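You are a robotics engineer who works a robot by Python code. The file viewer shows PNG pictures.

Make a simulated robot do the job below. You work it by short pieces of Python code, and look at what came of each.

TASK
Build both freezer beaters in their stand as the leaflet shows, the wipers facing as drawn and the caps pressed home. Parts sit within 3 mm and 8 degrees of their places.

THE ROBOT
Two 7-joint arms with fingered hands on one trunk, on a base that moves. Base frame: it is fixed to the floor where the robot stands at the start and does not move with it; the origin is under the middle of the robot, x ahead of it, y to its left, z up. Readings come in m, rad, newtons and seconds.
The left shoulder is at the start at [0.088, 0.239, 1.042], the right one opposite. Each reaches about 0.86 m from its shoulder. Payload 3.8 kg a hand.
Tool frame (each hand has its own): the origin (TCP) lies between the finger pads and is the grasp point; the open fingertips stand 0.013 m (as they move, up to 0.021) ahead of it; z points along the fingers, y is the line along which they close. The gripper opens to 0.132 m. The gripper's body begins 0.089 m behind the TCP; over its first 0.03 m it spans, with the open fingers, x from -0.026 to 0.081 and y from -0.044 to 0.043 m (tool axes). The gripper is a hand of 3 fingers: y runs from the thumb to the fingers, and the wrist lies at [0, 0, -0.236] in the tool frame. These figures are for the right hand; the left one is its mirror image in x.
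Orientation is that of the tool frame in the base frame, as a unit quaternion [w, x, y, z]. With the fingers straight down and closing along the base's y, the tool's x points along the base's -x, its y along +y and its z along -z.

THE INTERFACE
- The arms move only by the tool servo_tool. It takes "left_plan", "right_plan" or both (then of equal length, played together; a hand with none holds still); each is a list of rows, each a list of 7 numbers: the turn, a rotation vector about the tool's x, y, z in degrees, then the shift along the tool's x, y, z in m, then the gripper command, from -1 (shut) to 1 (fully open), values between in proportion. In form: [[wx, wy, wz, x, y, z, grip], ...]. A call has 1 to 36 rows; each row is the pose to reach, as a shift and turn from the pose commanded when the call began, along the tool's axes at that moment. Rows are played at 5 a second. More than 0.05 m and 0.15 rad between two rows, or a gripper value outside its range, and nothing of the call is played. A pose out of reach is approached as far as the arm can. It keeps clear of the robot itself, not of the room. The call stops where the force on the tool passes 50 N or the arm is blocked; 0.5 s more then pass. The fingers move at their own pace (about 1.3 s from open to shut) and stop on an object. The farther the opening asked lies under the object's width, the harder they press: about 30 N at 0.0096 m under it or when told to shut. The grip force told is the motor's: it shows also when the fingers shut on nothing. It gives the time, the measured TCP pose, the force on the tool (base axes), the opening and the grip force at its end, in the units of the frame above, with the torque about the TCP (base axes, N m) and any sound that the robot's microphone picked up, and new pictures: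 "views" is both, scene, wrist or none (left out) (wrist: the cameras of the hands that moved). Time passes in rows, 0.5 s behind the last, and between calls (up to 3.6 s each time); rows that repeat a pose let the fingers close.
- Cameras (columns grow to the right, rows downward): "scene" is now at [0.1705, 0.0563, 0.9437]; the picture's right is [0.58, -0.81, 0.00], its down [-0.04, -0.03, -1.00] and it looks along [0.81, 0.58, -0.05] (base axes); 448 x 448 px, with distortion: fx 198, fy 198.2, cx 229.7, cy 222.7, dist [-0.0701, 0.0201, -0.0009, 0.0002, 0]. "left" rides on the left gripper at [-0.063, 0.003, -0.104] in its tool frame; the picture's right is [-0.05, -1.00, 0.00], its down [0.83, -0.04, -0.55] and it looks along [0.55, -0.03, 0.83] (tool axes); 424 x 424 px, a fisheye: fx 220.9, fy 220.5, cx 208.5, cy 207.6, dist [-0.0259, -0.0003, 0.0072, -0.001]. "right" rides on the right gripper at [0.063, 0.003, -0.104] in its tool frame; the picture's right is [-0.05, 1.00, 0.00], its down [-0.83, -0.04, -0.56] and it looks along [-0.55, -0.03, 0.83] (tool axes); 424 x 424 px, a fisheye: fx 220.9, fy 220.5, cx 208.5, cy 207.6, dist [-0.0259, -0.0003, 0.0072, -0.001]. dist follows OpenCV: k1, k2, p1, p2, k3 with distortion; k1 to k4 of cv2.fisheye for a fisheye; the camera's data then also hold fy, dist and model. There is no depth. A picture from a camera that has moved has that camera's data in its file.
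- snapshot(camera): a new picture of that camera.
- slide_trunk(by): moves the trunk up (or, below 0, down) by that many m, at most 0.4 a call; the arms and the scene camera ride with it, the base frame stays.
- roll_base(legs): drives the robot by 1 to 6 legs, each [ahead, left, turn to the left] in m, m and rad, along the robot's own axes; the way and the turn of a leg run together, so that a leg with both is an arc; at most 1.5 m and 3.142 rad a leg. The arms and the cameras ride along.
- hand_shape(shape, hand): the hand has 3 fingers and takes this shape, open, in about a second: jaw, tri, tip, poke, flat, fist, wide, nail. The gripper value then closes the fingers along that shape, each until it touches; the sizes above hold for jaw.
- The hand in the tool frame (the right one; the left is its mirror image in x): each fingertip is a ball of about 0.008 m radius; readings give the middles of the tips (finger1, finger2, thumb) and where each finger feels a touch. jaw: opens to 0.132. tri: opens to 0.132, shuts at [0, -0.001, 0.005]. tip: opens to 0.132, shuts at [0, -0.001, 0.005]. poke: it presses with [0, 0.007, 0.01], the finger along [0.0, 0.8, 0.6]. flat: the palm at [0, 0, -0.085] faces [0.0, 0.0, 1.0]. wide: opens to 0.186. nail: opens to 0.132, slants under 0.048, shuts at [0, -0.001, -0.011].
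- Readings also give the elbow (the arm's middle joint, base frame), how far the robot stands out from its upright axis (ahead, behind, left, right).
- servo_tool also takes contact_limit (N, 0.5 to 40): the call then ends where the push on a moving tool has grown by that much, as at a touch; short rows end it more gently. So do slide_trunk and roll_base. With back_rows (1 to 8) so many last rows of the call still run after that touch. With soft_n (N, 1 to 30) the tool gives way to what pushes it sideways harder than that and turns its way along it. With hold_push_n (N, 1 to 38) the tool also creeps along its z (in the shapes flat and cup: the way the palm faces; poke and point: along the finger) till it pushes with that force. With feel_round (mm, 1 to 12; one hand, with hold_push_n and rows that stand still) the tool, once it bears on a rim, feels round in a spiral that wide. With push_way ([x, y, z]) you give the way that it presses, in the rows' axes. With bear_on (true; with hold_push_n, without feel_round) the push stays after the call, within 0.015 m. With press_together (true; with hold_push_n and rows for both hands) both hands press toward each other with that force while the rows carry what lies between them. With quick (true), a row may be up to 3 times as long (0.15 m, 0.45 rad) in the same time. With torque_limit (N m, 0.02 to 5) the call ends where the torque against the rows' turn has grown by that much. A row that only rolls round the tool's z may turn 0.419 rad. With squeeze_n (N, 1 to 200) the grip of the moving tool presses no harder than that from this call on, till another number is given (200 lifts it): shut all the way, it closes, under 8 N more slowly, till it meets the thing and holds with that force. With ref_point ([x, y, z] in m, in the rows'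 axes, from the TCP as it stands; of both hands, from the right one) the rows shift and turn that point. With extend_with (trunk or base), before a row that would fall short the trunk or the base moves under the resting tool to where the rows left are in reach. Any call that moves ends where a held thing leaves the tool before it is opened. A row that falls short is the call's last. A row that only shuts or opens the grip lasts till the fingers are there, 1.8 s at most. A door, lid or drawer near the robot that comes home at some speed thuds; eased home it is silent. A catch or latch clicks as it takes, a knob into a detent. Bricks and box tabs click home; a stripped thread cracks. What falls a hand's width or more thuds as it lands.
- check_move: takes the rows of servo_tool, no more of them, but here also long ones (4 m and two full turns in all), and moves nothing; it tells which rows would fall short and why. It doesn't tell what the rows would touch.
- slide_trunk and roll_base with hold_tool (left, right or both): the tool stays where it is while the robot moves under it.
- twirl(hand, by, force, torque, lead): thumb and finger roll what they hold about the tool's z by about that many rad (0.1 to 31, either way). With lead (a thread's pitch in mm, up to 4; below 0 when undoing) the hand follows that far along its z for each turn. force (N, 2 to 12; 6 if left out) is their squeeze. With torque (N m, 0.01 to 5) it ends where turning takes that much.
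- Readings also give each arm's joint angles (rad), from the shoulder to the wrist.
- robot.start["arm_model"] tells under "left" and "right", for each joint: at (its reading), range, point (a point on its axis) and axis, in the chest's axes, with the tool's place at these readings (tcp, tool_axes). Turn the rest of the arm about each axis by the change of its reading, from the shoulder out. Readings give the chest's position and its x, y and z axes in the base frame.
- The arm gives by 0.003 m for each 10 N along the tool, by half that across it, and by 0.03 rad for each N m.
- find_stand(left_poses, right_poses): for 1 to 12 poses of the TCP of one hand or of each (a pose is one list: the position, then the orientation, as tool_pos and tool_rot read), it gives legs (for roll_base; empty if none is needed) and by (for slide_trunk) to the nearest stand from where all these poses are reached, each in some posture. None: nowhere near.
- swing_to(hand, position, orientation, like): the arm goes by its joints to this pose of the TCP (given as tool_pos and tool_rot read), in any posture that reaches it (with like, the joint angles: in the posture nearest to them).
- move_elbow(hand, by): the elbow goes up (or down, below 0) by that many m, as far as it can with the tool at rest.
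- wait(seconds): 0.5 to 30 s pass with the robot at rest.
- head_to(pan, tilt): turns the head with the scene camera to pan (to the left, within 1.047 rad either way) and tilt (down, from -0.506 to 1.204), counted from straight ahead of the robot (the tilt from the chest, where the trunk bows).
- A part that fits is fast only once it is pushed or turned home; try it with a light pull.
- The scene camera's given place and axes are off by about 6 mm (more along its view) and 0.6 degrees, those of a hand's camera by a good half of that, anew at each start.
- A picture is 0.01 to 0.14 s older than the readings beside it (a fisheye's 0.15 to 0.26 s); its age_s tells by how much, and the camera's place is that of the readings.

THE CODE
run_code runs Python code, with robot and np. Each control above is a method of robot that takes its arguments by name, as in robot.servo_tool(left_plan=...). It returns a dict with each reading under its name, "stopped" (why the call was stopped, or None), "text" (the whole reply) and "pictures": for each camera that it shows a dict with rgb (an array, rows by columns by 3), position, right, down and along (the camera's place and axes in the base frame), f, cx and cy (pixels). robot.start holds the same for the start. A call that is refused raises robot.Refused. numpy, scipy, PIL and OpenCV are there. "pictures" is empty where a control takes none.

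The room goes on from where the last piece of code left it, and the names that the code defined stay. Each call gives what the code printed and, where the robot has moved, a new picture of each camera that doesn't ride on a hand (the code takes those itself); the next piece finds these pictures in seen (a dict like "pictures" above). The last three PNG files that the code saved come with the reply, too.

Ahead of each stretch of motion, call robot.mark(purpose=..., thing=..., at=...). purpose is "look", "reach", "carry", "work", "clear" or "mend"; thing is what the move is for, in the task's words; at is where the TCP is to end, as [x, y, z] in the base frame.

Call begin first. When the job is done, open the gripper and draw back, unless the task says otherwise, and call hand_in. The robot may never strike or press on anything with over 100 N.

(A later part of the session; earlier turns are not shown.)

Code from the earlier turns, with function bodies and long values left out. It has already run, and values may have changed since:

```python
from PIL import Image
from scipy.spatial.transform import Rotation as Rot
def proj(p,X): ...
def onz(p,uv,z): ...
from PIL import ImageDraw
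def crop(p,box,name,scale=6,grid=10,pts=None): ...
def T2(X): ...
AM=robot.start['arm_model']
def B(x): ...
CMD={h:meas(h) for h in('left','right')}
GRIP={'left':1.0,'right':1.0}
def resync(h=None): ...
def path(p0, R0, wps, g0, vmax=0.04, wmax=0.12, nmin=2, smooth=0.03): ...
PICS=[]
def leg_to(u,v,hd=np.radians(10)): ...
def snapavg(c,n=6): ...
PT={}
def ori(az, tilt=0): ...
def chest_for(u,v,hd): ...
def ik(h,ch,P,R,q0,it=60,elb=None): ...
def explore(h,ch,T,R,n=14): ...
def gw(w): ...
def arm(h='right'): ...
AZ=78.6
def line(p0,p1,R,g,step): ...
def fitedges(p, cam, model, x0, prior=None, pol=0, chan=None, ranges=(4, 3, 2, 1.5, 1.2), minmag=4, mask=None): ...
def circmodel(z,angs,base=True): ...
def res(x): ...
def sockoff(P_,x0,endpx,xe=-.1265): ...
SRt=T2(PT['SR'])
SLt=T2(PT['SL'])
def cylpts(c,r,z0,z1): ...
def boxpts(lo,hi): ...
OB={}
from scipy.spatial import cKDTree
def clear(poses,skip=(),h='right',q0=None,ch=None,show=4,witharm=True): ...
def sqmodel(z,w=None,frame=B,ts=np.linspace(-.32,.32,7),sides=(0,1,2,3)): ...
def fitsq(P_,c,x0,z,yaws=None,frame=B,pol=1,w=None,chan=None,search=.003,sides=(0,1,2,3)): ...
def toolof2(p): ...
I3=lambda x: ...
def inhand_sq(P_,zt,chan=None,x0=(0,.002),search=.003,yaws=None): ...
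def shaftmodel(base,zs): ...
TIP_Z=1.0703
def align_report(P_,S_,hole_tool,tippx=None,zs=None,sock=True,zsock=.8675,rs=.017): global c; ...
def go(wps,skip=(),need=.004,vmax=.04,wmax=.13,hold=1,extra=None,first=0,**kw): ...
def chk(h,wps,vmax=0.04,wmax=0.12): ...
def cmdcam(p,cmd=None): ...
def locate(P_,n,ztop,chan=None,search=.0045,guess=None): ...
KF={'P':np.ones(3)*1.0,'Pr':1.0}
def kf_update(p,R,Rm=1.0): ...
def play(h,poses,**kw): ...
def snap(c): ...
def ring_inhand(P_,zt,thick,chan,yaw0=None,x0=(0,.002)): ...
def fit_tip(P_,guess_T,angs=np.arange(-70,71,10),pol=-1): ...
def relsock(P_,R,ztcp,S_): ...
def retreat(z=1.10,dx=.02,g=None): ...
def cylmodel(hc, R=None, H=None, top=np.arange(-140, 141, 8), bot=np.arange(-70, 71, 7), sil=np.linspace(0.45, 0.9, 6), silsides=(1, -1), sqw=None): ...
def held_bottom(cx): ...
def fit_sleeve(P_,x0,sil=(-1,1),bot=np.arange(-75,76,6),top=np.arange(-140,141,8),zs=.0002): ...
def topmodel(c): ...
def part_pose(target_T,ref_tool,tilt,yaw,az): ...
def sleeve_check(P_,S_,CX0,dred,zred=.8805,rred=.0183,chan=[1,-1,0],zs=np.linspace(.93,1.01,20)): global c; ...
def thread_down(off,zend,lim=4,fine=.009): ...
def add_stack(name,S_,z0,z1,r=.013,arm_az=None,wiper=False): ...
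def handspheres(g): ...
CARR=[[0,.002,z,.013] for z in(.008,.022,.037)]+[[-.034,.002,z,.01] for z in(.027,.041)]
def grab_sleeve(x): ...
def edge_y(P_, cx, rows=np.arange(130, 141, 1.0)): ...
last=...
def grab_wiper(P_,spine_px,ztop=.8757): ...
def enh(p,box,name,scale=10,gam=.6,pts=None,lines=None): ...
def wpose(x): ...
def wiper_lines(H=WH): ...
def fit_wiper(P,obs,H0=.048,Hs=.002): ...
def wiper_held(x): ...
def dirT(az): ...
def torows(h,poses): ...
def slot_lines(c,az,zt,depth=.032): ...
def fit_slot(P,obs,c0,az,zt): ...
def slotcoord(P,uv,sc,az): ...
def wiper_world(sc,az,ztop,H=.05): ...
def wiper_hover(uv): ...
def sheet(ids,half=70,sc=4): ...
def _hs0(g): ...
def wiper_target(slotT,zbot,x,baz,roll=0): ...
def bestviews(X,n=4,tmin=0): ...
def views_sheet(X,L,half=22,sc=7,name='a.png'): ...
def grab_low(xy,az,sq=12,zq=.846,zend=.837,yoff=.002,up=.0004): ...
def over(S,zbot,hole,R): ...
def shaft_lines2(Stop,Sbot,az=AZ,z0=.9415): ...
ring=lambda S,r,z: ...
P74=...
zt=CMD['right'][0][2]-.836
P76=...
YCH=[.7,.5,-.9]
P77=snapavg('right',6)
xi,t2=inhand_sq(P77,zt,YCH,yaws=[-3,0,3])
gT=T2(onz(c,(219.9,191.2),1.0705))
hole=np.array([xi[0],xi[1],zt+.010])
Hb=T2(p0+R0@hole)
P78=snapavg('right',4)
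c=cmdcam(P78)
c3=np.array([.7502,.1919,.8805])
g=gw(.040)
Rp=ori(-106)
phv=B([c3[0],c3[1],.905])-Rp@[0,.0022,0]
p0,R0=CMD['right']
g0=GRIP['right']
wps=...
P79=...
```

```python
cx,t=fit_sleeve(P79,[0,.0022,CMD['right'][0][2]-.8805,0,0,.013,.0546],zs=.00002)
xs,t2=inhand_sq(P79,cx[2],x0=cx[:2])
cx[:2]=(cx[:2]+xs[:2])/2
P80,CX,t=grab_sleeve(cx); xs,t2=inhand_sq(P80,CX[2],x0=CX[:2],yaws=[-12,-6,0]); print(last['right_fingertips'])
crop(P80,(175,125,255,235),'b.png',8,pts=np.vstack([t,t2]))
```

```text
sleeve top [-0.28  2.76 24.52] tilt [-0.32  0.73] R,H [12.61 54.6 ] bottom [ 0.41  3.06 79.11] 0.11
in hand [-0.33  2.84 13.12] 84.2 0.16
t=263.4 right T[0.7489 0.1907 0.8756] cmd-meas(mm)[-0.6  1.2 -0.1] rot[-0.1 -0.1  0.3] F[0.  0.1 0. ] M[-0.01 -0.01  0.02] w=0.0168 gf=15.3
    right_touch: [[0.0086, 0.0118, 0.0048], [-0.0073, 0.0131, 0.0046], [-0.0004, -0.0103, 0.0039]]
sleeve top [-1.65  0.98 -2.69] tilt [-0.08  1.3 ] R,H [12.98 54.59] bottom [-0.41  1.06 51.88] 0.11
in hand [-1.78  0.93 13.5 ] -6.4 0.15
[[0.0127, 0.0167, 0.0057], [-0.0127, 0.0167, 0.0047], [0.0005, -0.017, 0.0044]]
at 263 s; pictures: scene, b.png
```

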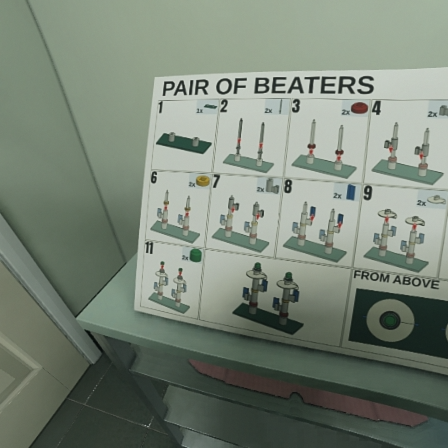

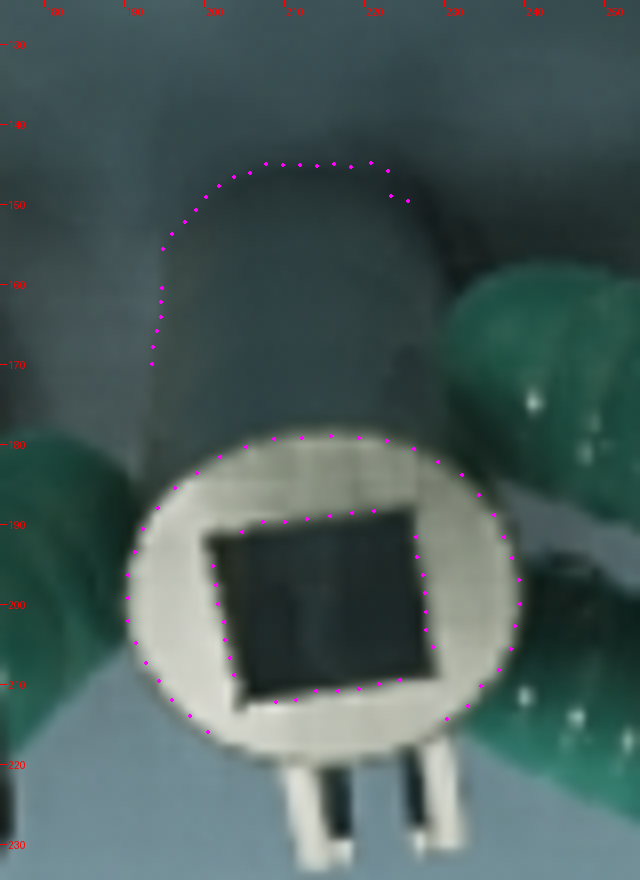

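```python
ids=[i for i,p in enumerate(PICS) if p['cam']=='right' and 'state' in p and 95<p['state']['time_s']<170 and p['state']['right_grip_force']>12]
print([(i,PICS[i]['state']['time_s'],PICS[i]['state']['right_width'],PICS[i]['state']['right_tool_pos'][2]) for i in ids])
S=Image.new('RGB',(5*280,2*400))
for k,i in enumerate(ids[:9]+[len(PICS)-1]):
    im=Image.fromarray(PICS[i]['rgb']).crop((180,135,250,235)).resize((280,400),Image.BICUBIC); ImageDraw.Draw(im).text((3,3),str(i),fill=(255,0,0)); S.paste(im,((k%5)*280,(k//5)*400))
S.save('a.png'); print(last['right_width'],last['right_grip_force'])
try: print(CX0)
except Exception as e: print(e)
```

```text
[(47, 112.2, 0.0279, 1.0896), (48, 113.5, 0.0285, 1.073), (49, 117.9, 0.0282, 0.9925), (53, 126.6, 0.0169, 0.8758), (54, 126.6, 0.0169, 0.8758), (55, 129.6, 0.0189, 0.8755), (56, 134.0, 0.0189, 1.1306), (57, 136.1, 0.0189, 1.1091), (58, 142.1, 0.0185, 0.9923), (61, 149.7, 0.0196, 0.8747), (62, 153.9, 0.0186, 1.1279), (63, 156.0, 0.0186, 1.1097), (64, 162.1, 0.0187, 0.994)]
0.0168 15.3
name 'CX0' is not defined
at 263 s; pictures: a.png
```

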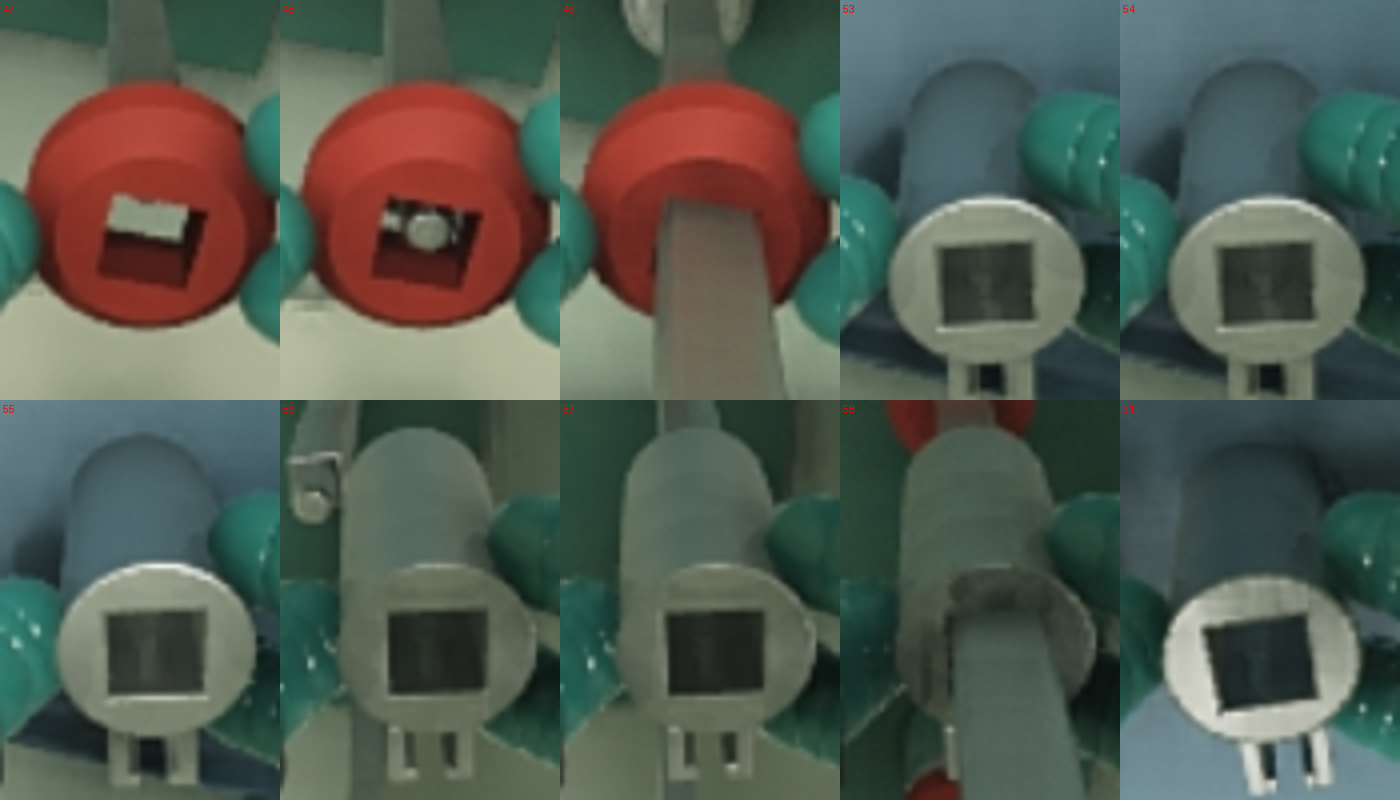

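```python
OB.pop('C3',None); HELD=CARR
CX=np.array([-.0004,.0011,-.005,0,0,.013,.0546]); yawC=np.radians(-6.4)
tipL=np.array([.7858,.7246]); azC=AZ-180
pp,Rp=part_pose([tipL[0],tipL[1],1.0708+.009],held_bottom(CX),[0,0],yawC,azC); pp=pp+Rp@[0,.021,0]
pf,_=part_pose([tipL[0],tipL[1],.9515],held_bottom(CX),[0,0],yawC,azC)
print(np.degrees(np.arctan2(*T2(-Rp[:,0])[1::-1])))
p0,R0=CMD['right']
robot.mark(purpose='carry',thing='upper carrier onto the left shaft',at=list(map(float,pf)))
wps=[(p0+[0,0,.06],R0,-1),(B([.77,.36,1.10]),Rp,-1),(B([.79,.55,1.16]),Rp,-1),(pp+B([0,-.03,.015]),Rp,-1),(pp,Rp,-1)]
if go(wps,need=0.002,first=2,hold=4):
    P81=snapavg('right',6); 
    cx,t=fit_sleeve(P81,CX,zs=.0001)
    enh(P81,(160,110,260,235),'b.png',7,gam=.8,lines=[proj(cmdcam(P81),L) for L in shaft_lines2(tipL,SLt[:2]+[.001,.0015],z0=.9515)],pts=t)
    enh(P81,(160,110,260,235),'a.png',7,gam=.8)
```

```text
-107.8
clearance [('SL', 12, 16), ('SR', 39, 12), ('A2', 54, 0), ('wall', 101, 15)] of 17 qend [ 1.74  0.95 -1.1   0.78  1.54 -1.89  1.05] elbow [0.58 0.55 1.27] margin 0.04 ikfail []
check: 19 every row is in reach
t=268.1 right T[0.8048 0.7205 1.1297] cmd-meas(mm)[ 0.  -1.6 -0.3] rot[-0.  -0.2 -0.2] F[-0.1 -0.7 -1.6] M[-0.01  0.02  0.02] w=0.0179 gf=21.6
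    right_touch: [[0.0077, 0.0125, 0.0059], [-0.008, 0.0131, 0.0041], [-0.0001, -0.0097, 0.0047]]
q [1.754, 0.96, -1.141, 0.784, 1.574, -1.876, 1.045] elbow [0.576 0.55  1.274] chest [0.107 0.726 1.182]
sleeve top [-0.56  2.88 -4.97] tilt [2.22 0.73] R,H [12.84 54.57] bottom [ 0.13  0.76 49.55] 0.18
at 268 s; pictures: scene, b.png, a.png
```

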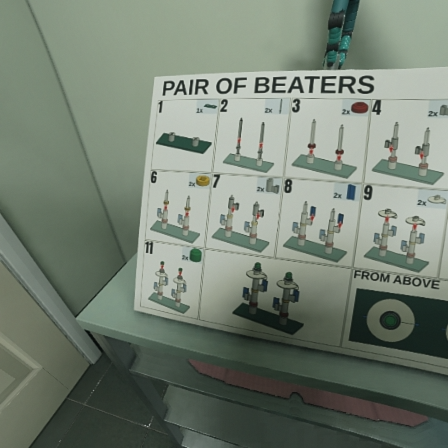

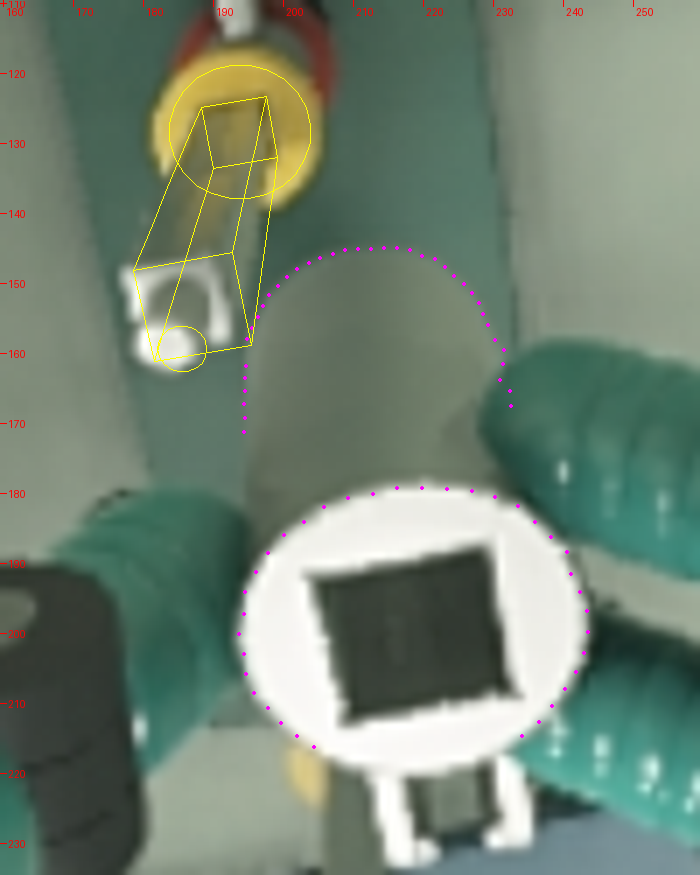

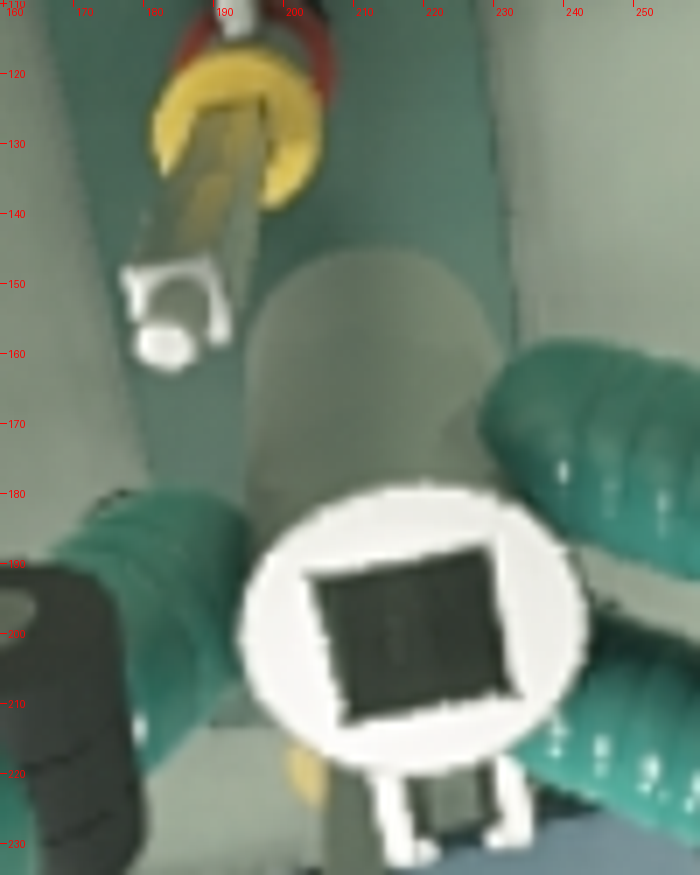

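```python
c=cmdcam(P81); gT=T2(onz(c,(183.2,159.0),TIP_Z)); xt,e,t=fit_tip(P81,gT,angs=np.arange(-100,101,10)); print(gT,xt,e)
xs,t2=inhand_sq(P81,cx[2],x0=cx[:2],yaws=[-12,-8,-4]); yawC=xs[2]; CX=cx.copy()
a0=np.degrees(np.arctan2(*(T2(c['position'])-SLt)[1::-1]))
xr,e,t4=fitedges(P81,c,circmodel(.9515,a0+np.r_[np.arange(-130,-60,8),np.arange(60,130,8)]),[.7843,.7233,.0148],pol=-1,chan=YCH); print('yellow',xr,e)
tip=(xt[:2]+gT[:2])/2; dred=tip-xr[:2]; print('dred',dred)
p0,R0=CMD['right']
p1,R1=part_pose([tip[0],tip[1],1.0708+.004],held_bottom(CX),CX[3:5],yawC,azC); p2=p1-[0,0,.004+.0148-.004]
print((T2(p1-p0)*1e3).round(1))
pm=p0*.35+p1*.65; pm[2]=p0[2]
rr=play('right',[((p0+pm)/2,R1,-1),(pm,R1,-1),(p1,R1,-1),(p1,R1,-1)]+line(p1,p2,R1,-1,.004)+[(p2,R1,-1)]*2,contact_limit=3)
P82=snapavg('right',6)
cx2,off,t=sleeve_check(P82,SLt,CX,dred*.88,zred=.9465,rred=.0148,chan=YCH,zs=np.linspace(.96,1.01,20)); print(off)
ey=edge_y(P82,cx2,rows=np.arange(136,144,1.)); print(ey)
enh(P82,(175,105,255,175),'a.png',11,gam=.8,pts=t)
```

```text
[0.78409821 0.72542304 1.0703    ] [0.78430972 0.72577922 0.0032069 ] 0.08981366541011217
in hand [-0.52  2.9  13.08] -8.4 0.2
yellow [0.78390814 0.72246412 0.01530017] 0.07020896587583024
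dred [0.00029583 0.00313701]
[-23.2   7.8  -5. ]
t=270.8 right T[0.7823 0.7277 1.1104] cmd-meas(mm)[-0.5 -0.7 -0.9] rot[ 0.1 -0.2 -0.3] F[ 0.4  0.4 -0.5] M[ 0.04 -0.02 -0.03] w=0.0175 gf=21.6
    right_touch: [[0.0082, 0.0113, 0.0048], [-0.0084, 0.0124, 0.0041], [-0.0001, -0.0105, 0.003]]
sleeve top [-0.63  2.53 -4.89] tilt [1.85 0.88] R,H [12.8  54.58] bottom [ 0.21  0.77 49.66] 0.13
bottom [0.7843 0.7257 1.0599] ring [784.48 721.79  15.59] 0.14 tool-x,y off: ring -0.94 0.82 edges y 1.09 0.21 axis [ 0.37 -0.  ]
[ 0.00070379 -0.00125404]
edge y [ 0.  -0.1 -0.6  0.1  0.   0.6  1.   1. ] w [20.2 19.9 18.3 15.4 14.8 13.1 14.3 14.2] depth [0.069 0.045]
7.893914960827501e-05
at 271 s; pictures: scene, a.png
```

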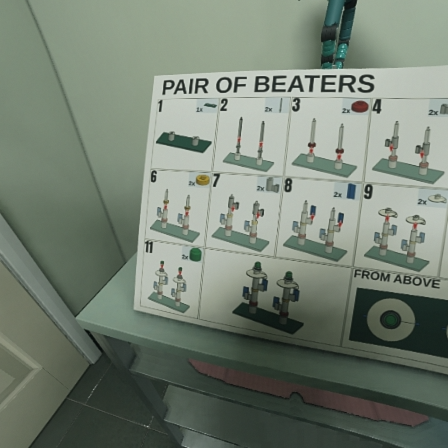

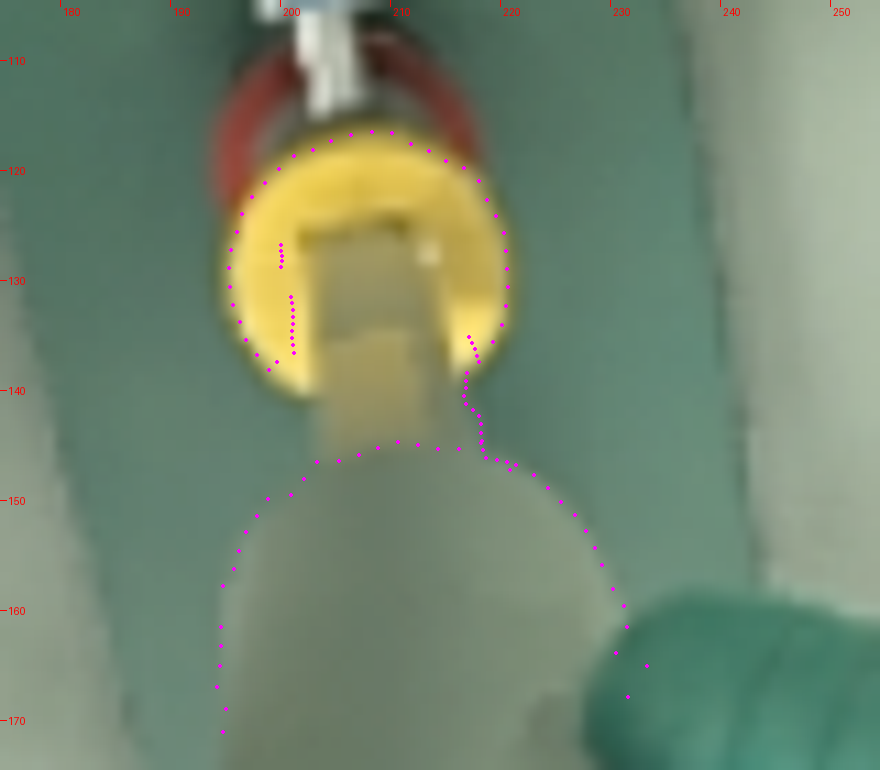

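```python
def ringfit(P,S,z=.9515,r=.015,chan=YCH,angs=np.arange(-130,131,8)):
    c=cmdcam(P); a0=np.degrees(np.arctan2(*(T2(c['position'])-S)[1::-1]))
    x,e,t=fitedges(P,c,circmodel(z,a0+angs),[S[0],S[1],r],pol=-1,chan=chan); return x,t
ra,ta=ringfit(P81,SLt+[.0005,.001,0],.9475); rb,tb=ringfit(P82,SLt+[.0005,.001,0],.9475); print(ra,rb)
p0,R0=CMD['right']; Hb=T2(p0+R0@held_bottom(cx2)); tip2=tip+(rb-ra)[:2]; sh=tip2-(tip-ra[:2])*.12
print('shoulder',sh,'foot',Hb,'off',((sh-Hb[:2])*1e3).round(2))
enh(P82,(185,110,240,165),'a.png',15,gam=.9,lines=[proj(cmdcam(P82),L) for L in shaft_lines2(tip2,rb[:2],z0=.9515)[1:6]])
enh(P82,(185,110,240,165),'b.png',15,gam=1.3)
```

```text
[0.78368279 0.72205088 0.01563056] [0.78453652 0.72203495 0.01553252]
shoulder [0.78499516 0.72515917] foot [0.78428612 0.72571596 1.05994798] off [ 0.71 -0.56]
at 271 s; pictures: a.png, b.png
```

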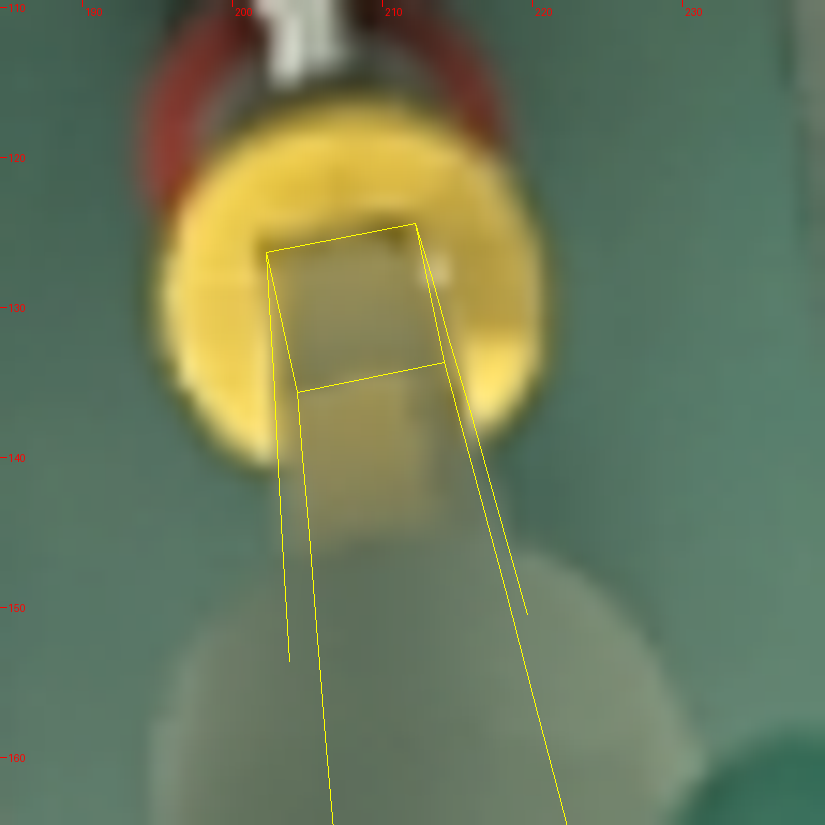

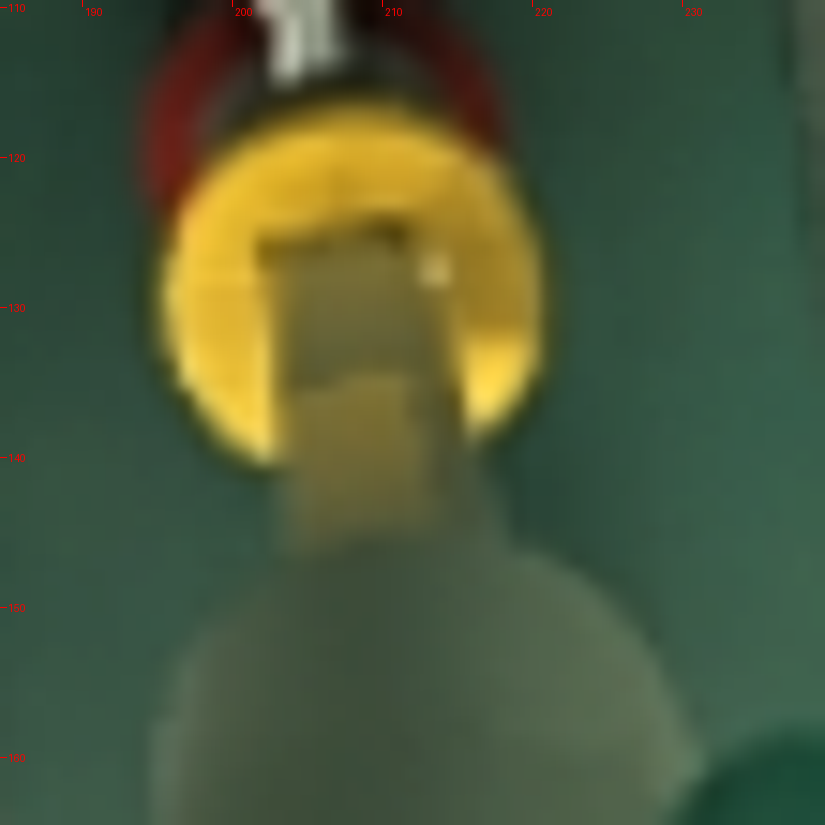

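```python
rr=thread_down(sh-Hb[:2],.997)
print(T2(CMD['right'][0]))
P83=snapavg('right',4); enh(P83,(165,115,265,240),'a.png',6,gam=.9)
```

```text
t=276.8 right T[0.7796 0.7261 1.0026] cmd-meas(mm)[3.  0.4 0. ] rot[ 0.1 -0.1 -0.3] F[ 0.3 -0.1 -2. ] M[-0.02 -0.01  0.  ] w=0.0175 gf=21.6
    right_touch: [[0.0078, 0.0123, 0.0049], [-0.0087, 0.013, 0.0033], [0.0004, -0.0103, 0.0041]]
    stopped in row 27 (right hand): the force on the tool changed by as much as was asked; the commanded pose now lies on the row's line, as far along as the tool got
[0.7826278  0.72648516 1.0026    ]
at 277 s; pictures: scene, a.png
```

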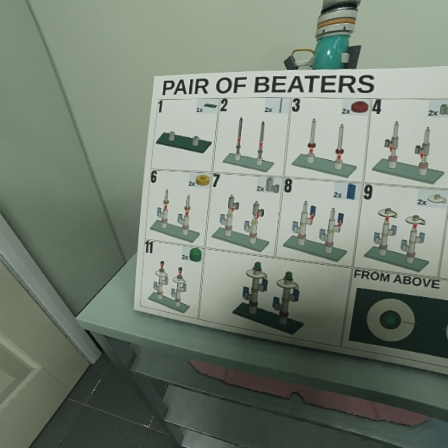

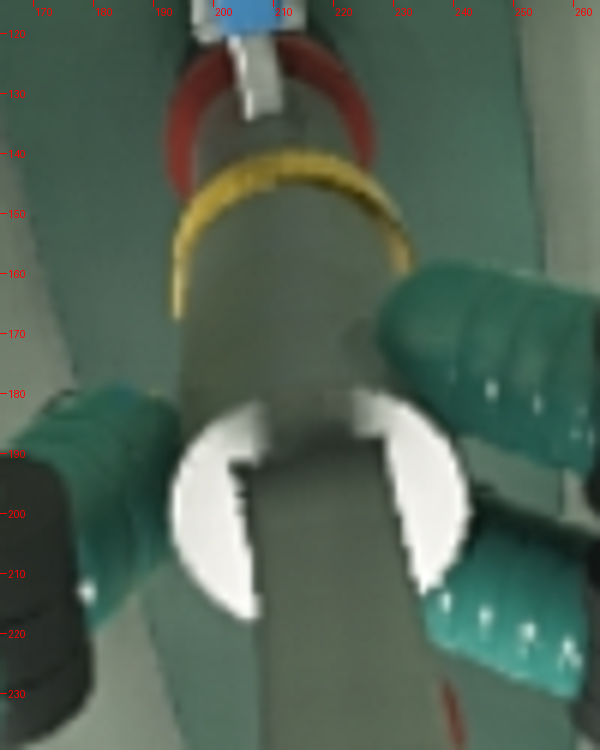

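```python
p0,R0=CMD['right']; g=gw(.040)
robot.mark(purpose='clear',thing='upper carrier on the left shaft',at=list(map(float,[p0[0],p0[1],1.10])))
rr=play('right',[(p0,R0,g)]*3); HELD=[]
add_stack('SL',SLt,.9515,1.006,.013,AZ-180)
P84=snapavg('right',4); enh(P84,(165,115,265,240),'a.png',6,gam=.9)
x,t=locate(P74,'C1',.8805); c1=x[:2]
for az in (-165.7,-150,-135):
    Rp=ori(az); phv=B([c1[0],c1[1],.905])-Rp@[0,.0022,0]
    wps=[(p0+[0,0,.07],R0,g),(p0+B([-.004,-.006,.103]),R0,g),(B([.71,.52,1.11]),ori(-112),g),(B([.55,.10,.98]),ori(az+5),g),(phv+[0,0,.02],Rp,g),(phv,Rp,g)]
    ex=[(phv-[0,0,.03],Rp,g)]
    print(az); clear(path(p0,R0,wps+ex,g,.04,.13)[1:],skip=('C1',)); chk('right',wps+ex,.04,.13)
```

```text
t=278.4 right T[0.7796 0.7261 1.0025] cmd-meas(mm)[ 2.7  0.4 -0.1] rot[ 0.1 -0.1 -0.2] F[ 0.4 -0.8 -0.3] M[0.02 0.01 0.01] w=0.0391 gf=0.1
C1 [523.2  32.2] yaw 13.7 w 12.92 e 0.16
-165.7
clearance [('SL', 9, 0), ('SR', 24, 5), ('rim', 31, 23), ('leaflet', 81, 8)] of 24 qend [ 1.29  2.06 -2.57  1.07  2.86 -0.88  0.38] elbow [0.38 0.25 1.28] margin 0.0 ikfail [(22, np.float64(0.003)), (23, np.float64(0.01))]
check: 25 every row is in reach
-150
clearance [('SL', 9, 0), ('SR', 24, 5), ('rim', 31, 23), ('leaflet', 81, 8)] of 24 qend [ 1.29  2.06 -2.57  1.07  2.86 -0.88  0.11] elbow [0.38 0.25 1.28] margin 0.0 ikfail [(22, np.float64(0.003)), (23, np.float64(0.01))]
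check: 25 every row is in reach
-135
clearance [('SL', 9, 0), ('SR', 24, 5), ('rim', 32, 23), ('leaflet', 81, 8)] of 24 qend [ 1.29  2.06 -2.57  1.07  2.86 -0.88 -0.15] elbow [0.38 0.25 1.28] margin 0.0 ikfail [(22, np.float64(0.003)), (23, np.float64(0.01))]
check: 25 every row is in reach
at 278 s; pictures: scene, a.png
```

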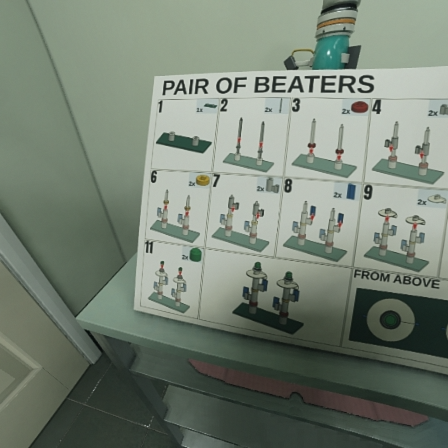

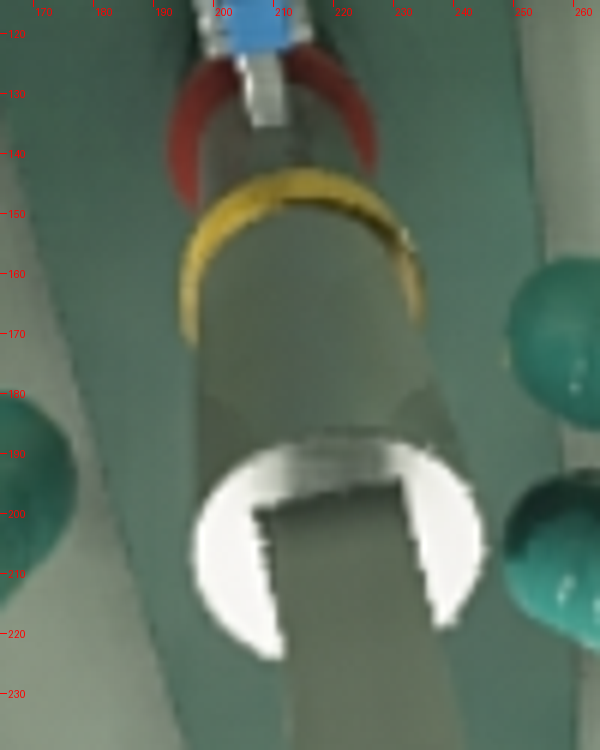

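```python
az=-166.3; Rp=ori(az); phv=B([c1[0],c1[1],.905])-Rp@[0,.0022,0]
robot.mark(purpose='reach',thing='second upper carrier',at=list(map(float,[phv[0],phv[1],.875])))
wps=[(p0+[0,0,.07],R0,g),(p0+B([-.004,-.006,.103]),R0,g),(B([.71,.52,1.11]),ori(-112),g),(B([.55,.10,.98]),ori(az+5),g),(phv+[0,0,.02],Rp,g),(phv,Rp,g)]
if go(wps,need=.002,hold=4,first=1,skip=('C1',)):
    P85=snapavg('right',6); Image.fromarray(P85['rgb']).resize((848,848),Image.BICUBIC).save('c.png')
    cx,t=fit_sleeve(P85,[0,.0022,CMD['right'][0][2]-.8805,0,0,.013,.0546],zs=.00002)
    xs,t2=inhand_sq(P85,cx[2],x0=cx[:2])
    crop(P85,(175,125,255,225),'b.png',8,pts=np.vstack([t,t2]))
    p0,R0=CMD['right']; chk('right',[(p0-[0,0,.03],R0,g)])
```

```text
clearance [('SL', 9, 0), ('SR', 24, 5), ('rim', 58, 22), ('leaflet', 81, 8)] of 23 qend [ 1.46  2.13 -2.57  1.    2.68 -1.    0.46] elbow [0.36 0.25 1.28] margin 0.0 ikfail []
check: 24 every row is in reach
t=284.0 right T[0.5232 0.0344 0.9045] cmd-meas(mm)[-0.5 -0.   0.5] rot[-0.1  0.2 -0.1] F[ 0.1  0.2 -1. ] M[-0.   -0.02  0.  ] w=0.0391 gf=0.1
q [1.461, 2.14, -2.567, 1.002, 2.684, -1.002, 0.454] elbow [0.361 0.246 1.279] chest [0.107 0.727 1.181]
sleeve top [-0.81  2.49 24.48] tilt [0.13 0.19] R,H [12.62 54.6 ] bottom [-0.63  2.37 79.08] 0.14
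in hand [-0.87  2.57 12.98] 0.5 0.07
check: 2 right hand would fall short: row 1, 2 (row 1: joint 3, 5 at its end (1 is at the shoulder); short by 0.005 m and 0.0 rad; another posture of the arm reaches the last pose; with extend_with the robot looks for a place from which the rows are in reach)
at 284 s; pictures: scene, c.png, b.png
```

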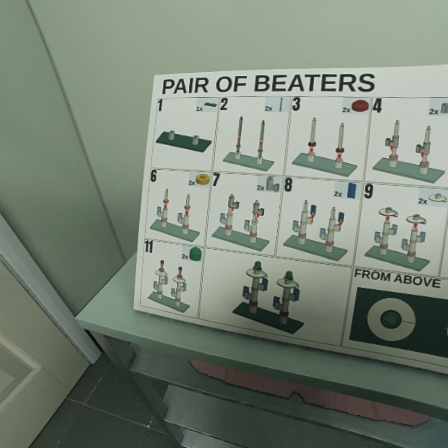

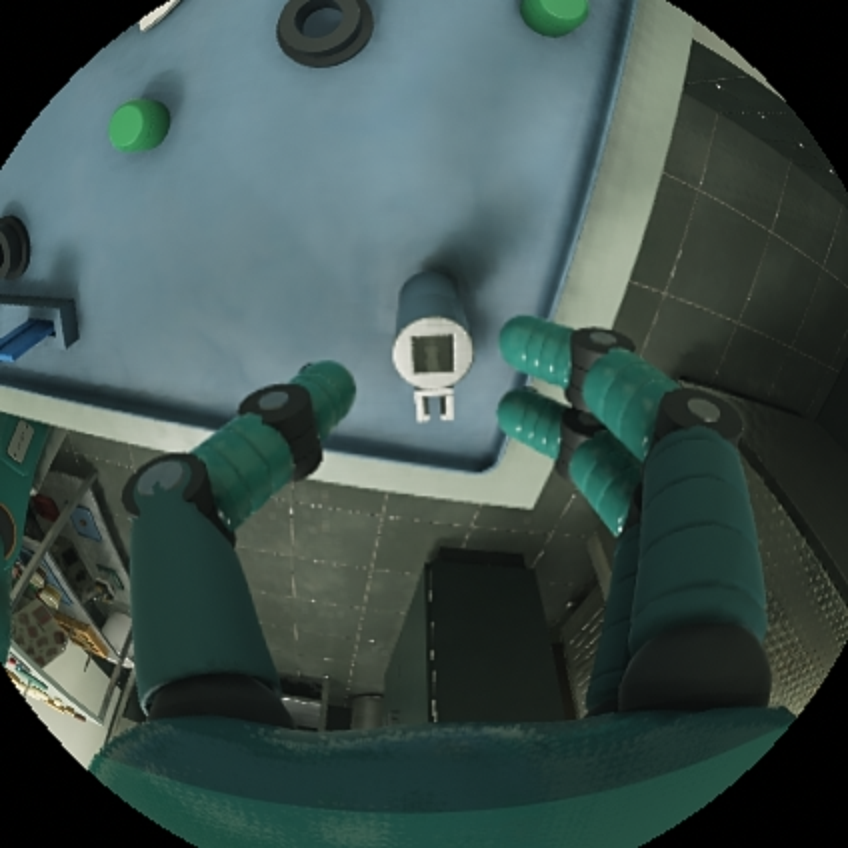

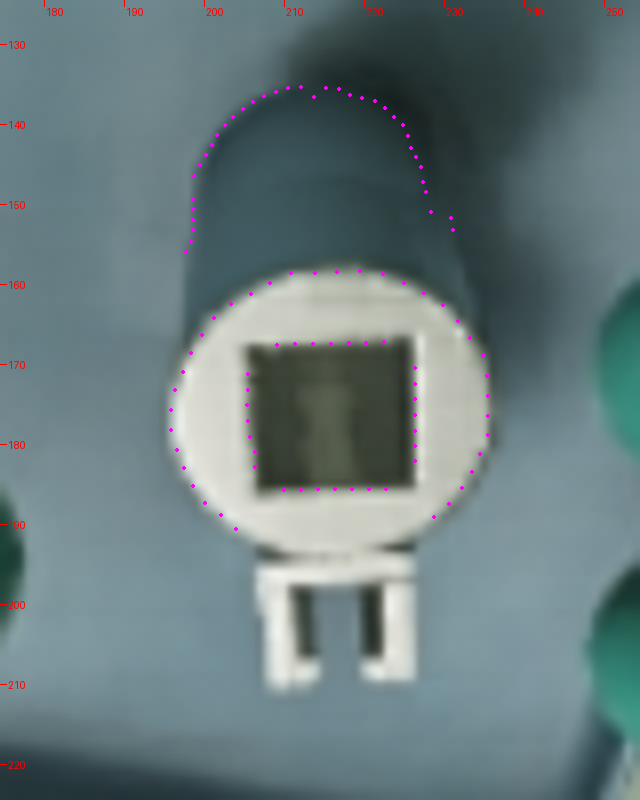

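```python
keys={'C1':([.523,.034,.875],ori(-166)),'G2':([.661,.009,.840],ori(-11)),'K2':([.635,.093,.840],ori(-11)),'W3':([.492,.291,.872],ori(90.5,10)),'W4':([.491,.236,.872],ori(90.5,10)),
 'SLw':([.775,.681,1.035],ori(78.6,10)),'SLw2':([.775,.681,1.003],ori(78.6,10)),'SLa':([.784,.722,1.115],ori(-101)),'SLa2':([.784,.722,1.035],ori(-101)),'SRc':([.776,.58,1.13],ori(-101)),'SRc2':([.756,.584,1.0],ori(-101))}
q_now=np.array(last['right_joint angles']); rg=np.array(AM['right']['range']); lt=cKDTree(OB['leaflet'])
def evalstance(u,v,hd):
    ch=chest_for(u,v,hd); out={}
    for n,(T,R) in keys.items():
        best=None
        for q0 in ([1.5,1.0,-1.2,1.0,1.5,-1.7,0],[1.3,2.1,-2.1,1.3,2.2,-.9,0],[1.3,1.5,-1.4,1.3,1.8,-1.4,0]):
            q0=np.array(q0,float); az=np.degrees(np.arctan2(*T2(-R[:,0])[1::-1])); q0[6]=np.clip(-np.radians(az)-1.0,-2.8,2.8)
            q,e,pts=ik('right',ch,B(T),R,q0,40)
            if e<1e-3:
                m=np.minimum(q-rg[:,0],rg[:,1]-q).min(); A=np.vstack([np.linspace(pts[1],pts[3],8),np.linspace(pts[3],pts[5],8)]); cl=lt.query(A)[0].min()-.05
                if best is None or m>best[0]: best=(m,cl)
        out[n]=None if best is None else (round(best[0],2),round(best[1]*1e3))
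    return out
for st in [(.121,.736,30),(.12,.68,30),(.12,.64,30),(.12,.68,20),(.12,.64,40),(.12,.60,35),(.12,.585,45)]:
    print(st,{k:(v and (float(v[0]),v[1])) for k,v in evalstance(*st).items()})
```

```text
(0.121, 0.736, 30) {'C1': None, 'G2': None, 'K2': (0.0, 237), 'W3': None, 'W4': None, 'SLw': (0.55, 131), 'SLw2': (0.61, 116), 'SLa': (0.21, 138), 'SLa2': (0.37, 112), 'SRc': (0.18, 178), 'SRc2': (0.5, 132)}
(0.12, 0.68, 30) {'C1': (0.27, 278), 'G2': None, 'K2': (0.26, 271), 'W3': (0.09, 255), 'W4': None, 'SLw': (0.53, 133), 'SLw2': (0.6, 118), 'SLa': (0.21, 139), 'SLa2': (0.36, 111), 'SRc': (0.18, 187), 'SRc2': (0.48, 136)}
(0.12, 0.64, 30) {'C1': (0.32, 287), 'G2': (0.08, 278), 'K2': (0.45, 288), 'W3': (0.22, 255), 'W4': (0.02, 287), 'SLw': (0.52, 135), 'SLw2': (0.59, 120), 'SLa': (0.2, 141), 'SLa2': (0.35, 109), 'SRc': (0.18, 195), 'SRc2': (0.47, 138)}
(0.12, 0.68, 20) {'C1': (0.45, 314), 'G2': None, 'K2': (0.7, 309), 'W3': (0.21, 255), 'W4': (0.0, 308), 'SLw': (0.49, 118), 'SLw2': (0.55, 101), 'SLa': None, 'SLa2': (0.34, 107), 'SRc': (0.18, 183), 'SRc2': (0.44, 124)}
(0.12, 0.64, 40) {'C1': (0.09, 254), 'G2': None, 'K2': (0.15, 251), 'W3': (0.01, 254), 'W4': None, 'SLw': (0.57, 150), 'SLw2': (0.64, 134), 'SLa': (0.21, 138), 'SLa2': (0.37, 117), 'SRc': (0.19, 188), 'SRc2': (0.52, 148)}
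(0.12, 0.6, 35) {'C1': (0.18, 283), 'G2': (0.0, 282), 'K2': (0.46, 283), 'W3': (0.12, 255), 'W4': (0.05, 283), 'SLw': (0.54, 143), 'SLw2': (0.6, 128), 'SLa': (0.2, 140), 'SLa2': (0.35, 113), 'SRc': (0.18, 201), 'SRc2': (0.47, 145)}
(0.12, 0.585, 45) {'C1': (0.02, 254), 'G2': None, 'K2': (0.25, 254), 'W3': (0.04, 254), 'W4': None, 'SLw': (0.58, 157), 'SLw2': (0.65, 142), 'SLa': (0.21, 140), 'SLa2': (0.37, 122), 'SRc': (0.19, 195), 'SRc2': (0.52, 155)}
at 284 s; pictures: none, as the robot has not moved
```

```python
for st in [(.121,.62,30),(.121,.59,30),(.121,.56,30),(.121,.62,25),(.121,.58,25)]:
    print(st,{k:(v and (float(v[0]),v[1])) for k,v in evalstance(*st).items()})
    ch=chest_for(*st)
    for n in ('W3','W4','G2'):
        o=explore('right',ch,*keys[n],n=10); print('   ',n,[a[1].round(2) for a in o[:2]])
```

```text
(0.121, 0.62, 30) {'C1': (0.3, 293), 'G2': (0.18, 291), 'K2': (0.53, 294), 'W3': (0.18, 255), 'W4': (0.12, 293), 'SLw': (0.52, 135), 'SLw2': (0.58, 120), 'SLa': (0.2, 142), 'SLa2': (0.35, 108), 'SRc': (0.18, 199), 'SRc2': (0.46, 140)}
    W3 [array([ 1.27,  2.35, -1.95,  2.33,  1.72, -0.68, -2.6 ]), array([ 0.06,  2.39, -1.06,  2.33,  2.62, -0.23,  3.  ])]
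    W4 [array([ 0.5 ,  2.35, -1.51,  2.21,  2.43, -0.39,  3.  ]), array([ 0.5 ,  2.35, -1.51,  2.21,  2.43, -0.39,  3.  ])]
    G2 [array([ 0.6 ,  1.79, -1.59,  0.9 ,  2.65, -0.97, -1.96]), array([ 1.08,  1.77, -2.22,  0.89,  2.84, -0.94, -2.05])]
(0.121, 0.59, 30) {'C1': (0.27, 305), 'G2': (0.31, 307), 'K2': (0.57, 307), 'W3': (0.12, 255), 'W4': (0.19, 305), 'SLw': (0.51, 135), 'SLw2': (0.57, 120), 'SLa': None, 'SLa2': (0.34, 104), 'SRc': (0.18, 204), 'SRc2': (0.45, 141)}
    W3 [array([-0.12,  2.43, -0.86,  2.38,  2.73, -0.15,  3.  ]), array([-0.12,  2.43, -0.86,  2.38,  2.73, -0.15,  3.  ])]
    W4 [array([ 0.6 ,  2.34, -1.51,  2.29,  2.15, -0.41, -2.96]), array([ 0.65,  2.33, -1.55,  2.29,  2.11, -0.43, -2.93])]
    G2 [array([ 0.83,  1.85, -1.78,  1.07,  2.57, -0.9 , -1.85]), array([ 1.22,  1.83, -2.23,  1.06,  2.64, -0.88, -1.89])]
(0.121, 0.56, 30) {'C1': (0.26, 319), 'G2': (0.43, 321), 'K2': (0.56, 319), 'W3': (0.07, 255), 'W4': (0.17, 309), 'SLw': (0.51, 133), 'SLw2': (0.57, 118), 'SLa': None, 'SLa2': None, 'SRc': (0.18, 204), 'SRc2': (0.44, 141)}
    W3 [array([ 0.55,  2.24, -1.25,  2.44,  1.66, -0.47, -2.25]), array([-0.26,  2.48, -0.68,  2.41,  2.84, -0.09,  3.  ])]
    W4 [array([ 1.36,  2.36, -2.01,  2.34,  1.68, -0.72, -2.56]), array([ 0.03,  2.4 , -1.03,  2.34,  2.64, -0.21,  3.  ])]
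    G2 [array([ 1.34,  1.88, -2.25,  1.2 ,  2.46, -0.84, -1.73]), array([ 1.41,  1.88, -2.32,  1.19,  2.47, -0.84, -1.74])]
(0.121, 0.62, 25) {'C1': (0.38, 312), 'G2': (0.47, 311), 'K2': (0.67, 314), 'W3': (0.21, 255), 'W4': (0.18, 309), 'SLw': (0.5, 127), 'SLw2': (0.56, 110), 'SLa': None, 'SLa2': (0.33, 105), 'SRc': (0.18, 195), 'SRc2': (0.44, 134)}
    W3 [array([ 1.54,  2.26, -2.07,  2.3 ,  1.65, -0.82, -2.52]), array([-0.17,  2.41, -0.74,  2.28,  2.7 , -0.24,  3.  ])]
    W4 [array([ 0.19,  2.32, -1.12,  2.18,  2.51, -0.39,  3.  ]), array([ 0.19,  2.32, -1.12,  2.18,  2.51, -0.39,  3.  ])]
    G2 [array([ 1.19,  1.68, -2.19,  0.85,  2.7 , -0.98, -1.97]), array([ 1.29,  1.66, -2.37,  0.84,  2.8 , -0.97, -2.01])]
(0.121, 0.58, 25) {'C1': (0.35, 329), 'G2': (0.58, 330), 'K2': (0.66, 330), 'W3': (0.13, 255), 'W4': (0.24, 309), 'SLw': (0.5, 125), 'SLw2': (0.55, 108), 'SLa': None, 'SLa2': None, 'SRc': (0.18, 196), 'SRc2': (0.43, 135)}
    W3 [array([ 2.08,  2.31, -2.46,  2.35,  1.47, -1.03, -2.34]), array([-0.34,  2.5 , -0.54,  2.33,  2.83, -0.16,  3.  ])]
    W4 [array([ 1.23,  2.25, -1.85,  2.28,  1.76, -0.71, -2.62]), array([ 0.76,  2.23, -1.46,  2.28,  1.91, -0.56, -2.69])]
    G2 [array([-0.03,  1.63, -0.31,  1.05,  1.89, -1.18, -1.54]), array([ 0.74,  1.78, -1.45,  1.08,  2.3 , -0.97, -1.67])]
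at 284 s; pictures: none, as the robot has not moved
```

```python
leg=leg_to(.121,.632,0.695); print(leg)
last=robot.roll_base(legs=[leg],hold_tool='right'); print(last['text'][:300]); print(T2(np.r_[last['robot x, y, heading'][:2],0]),last['robot x, y, heading'])
resync(); KF['P'][:]=1; KF['Pr']=1; arm()
P86=snapavg('right',6); print(T2(CMD['right'][0]), Rot.from_matrix(ori(-166.3).T@CMD['right'][1]).as_rotvec(degrees=True))
cx,t=fit_sleeve(P86,[0,.0022,CMD['right'][0][2]-.8805,0,0,.013,.0546],zs=.00002)
xs,t2=inhand_sq(P86,cx[2],x0=cx[:2])
crop(P86,(175,125,255,225),'b.png',8,pts=np.vstack([t,t2]))
p0,R0=CMD['right']; chk('right',[(p0-[0,0,.03],R0,g)]);
```

```text
[-0.051603708791030045, -0.09002470361339897, 0.0]
time_s: 287.1
left_tool_pos: [0.0318, 1.0799, 1.1775]
left_tool_rot: [0.002, -0.34, 0.94, 0.0]
left_wrist_force: [0.7, 0.5, -0.1]
left_ft_torque: [0.02, -0.03, -0.01]
left_width: 0.1319
left_grip_force: 0.0
left_shape: jaw
left_fingertips: [[-0.0127, 0.0739, 0.0042], [0.0123, 0.0739, 0.0048], [-0.00
[0.11822545 0.6290267  0.        ] [0.0072, 0.64, 0.697]
q [1.133, 2.327, -2.049, 1.571, 2.306, -0.831, 0.913] elbow [0.315 0.147 1.324] chest [0.107 0.624 1.183]
[0.52286713 0.03461248 0.90378394] [ 0.06101707  0.18539399 -0.10378949]
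sleeve top [-0.98  2.69 23.28] tilt [0.22 0.04] R,H [12.49 54.6 ] bottom [-0.94  2.48 77.89] 0.13
in hand [-1.18  2.7  12.89] 0.8 0.15
check: 2 every row is in reach
at 287 s; pictures: scene, b.png
```

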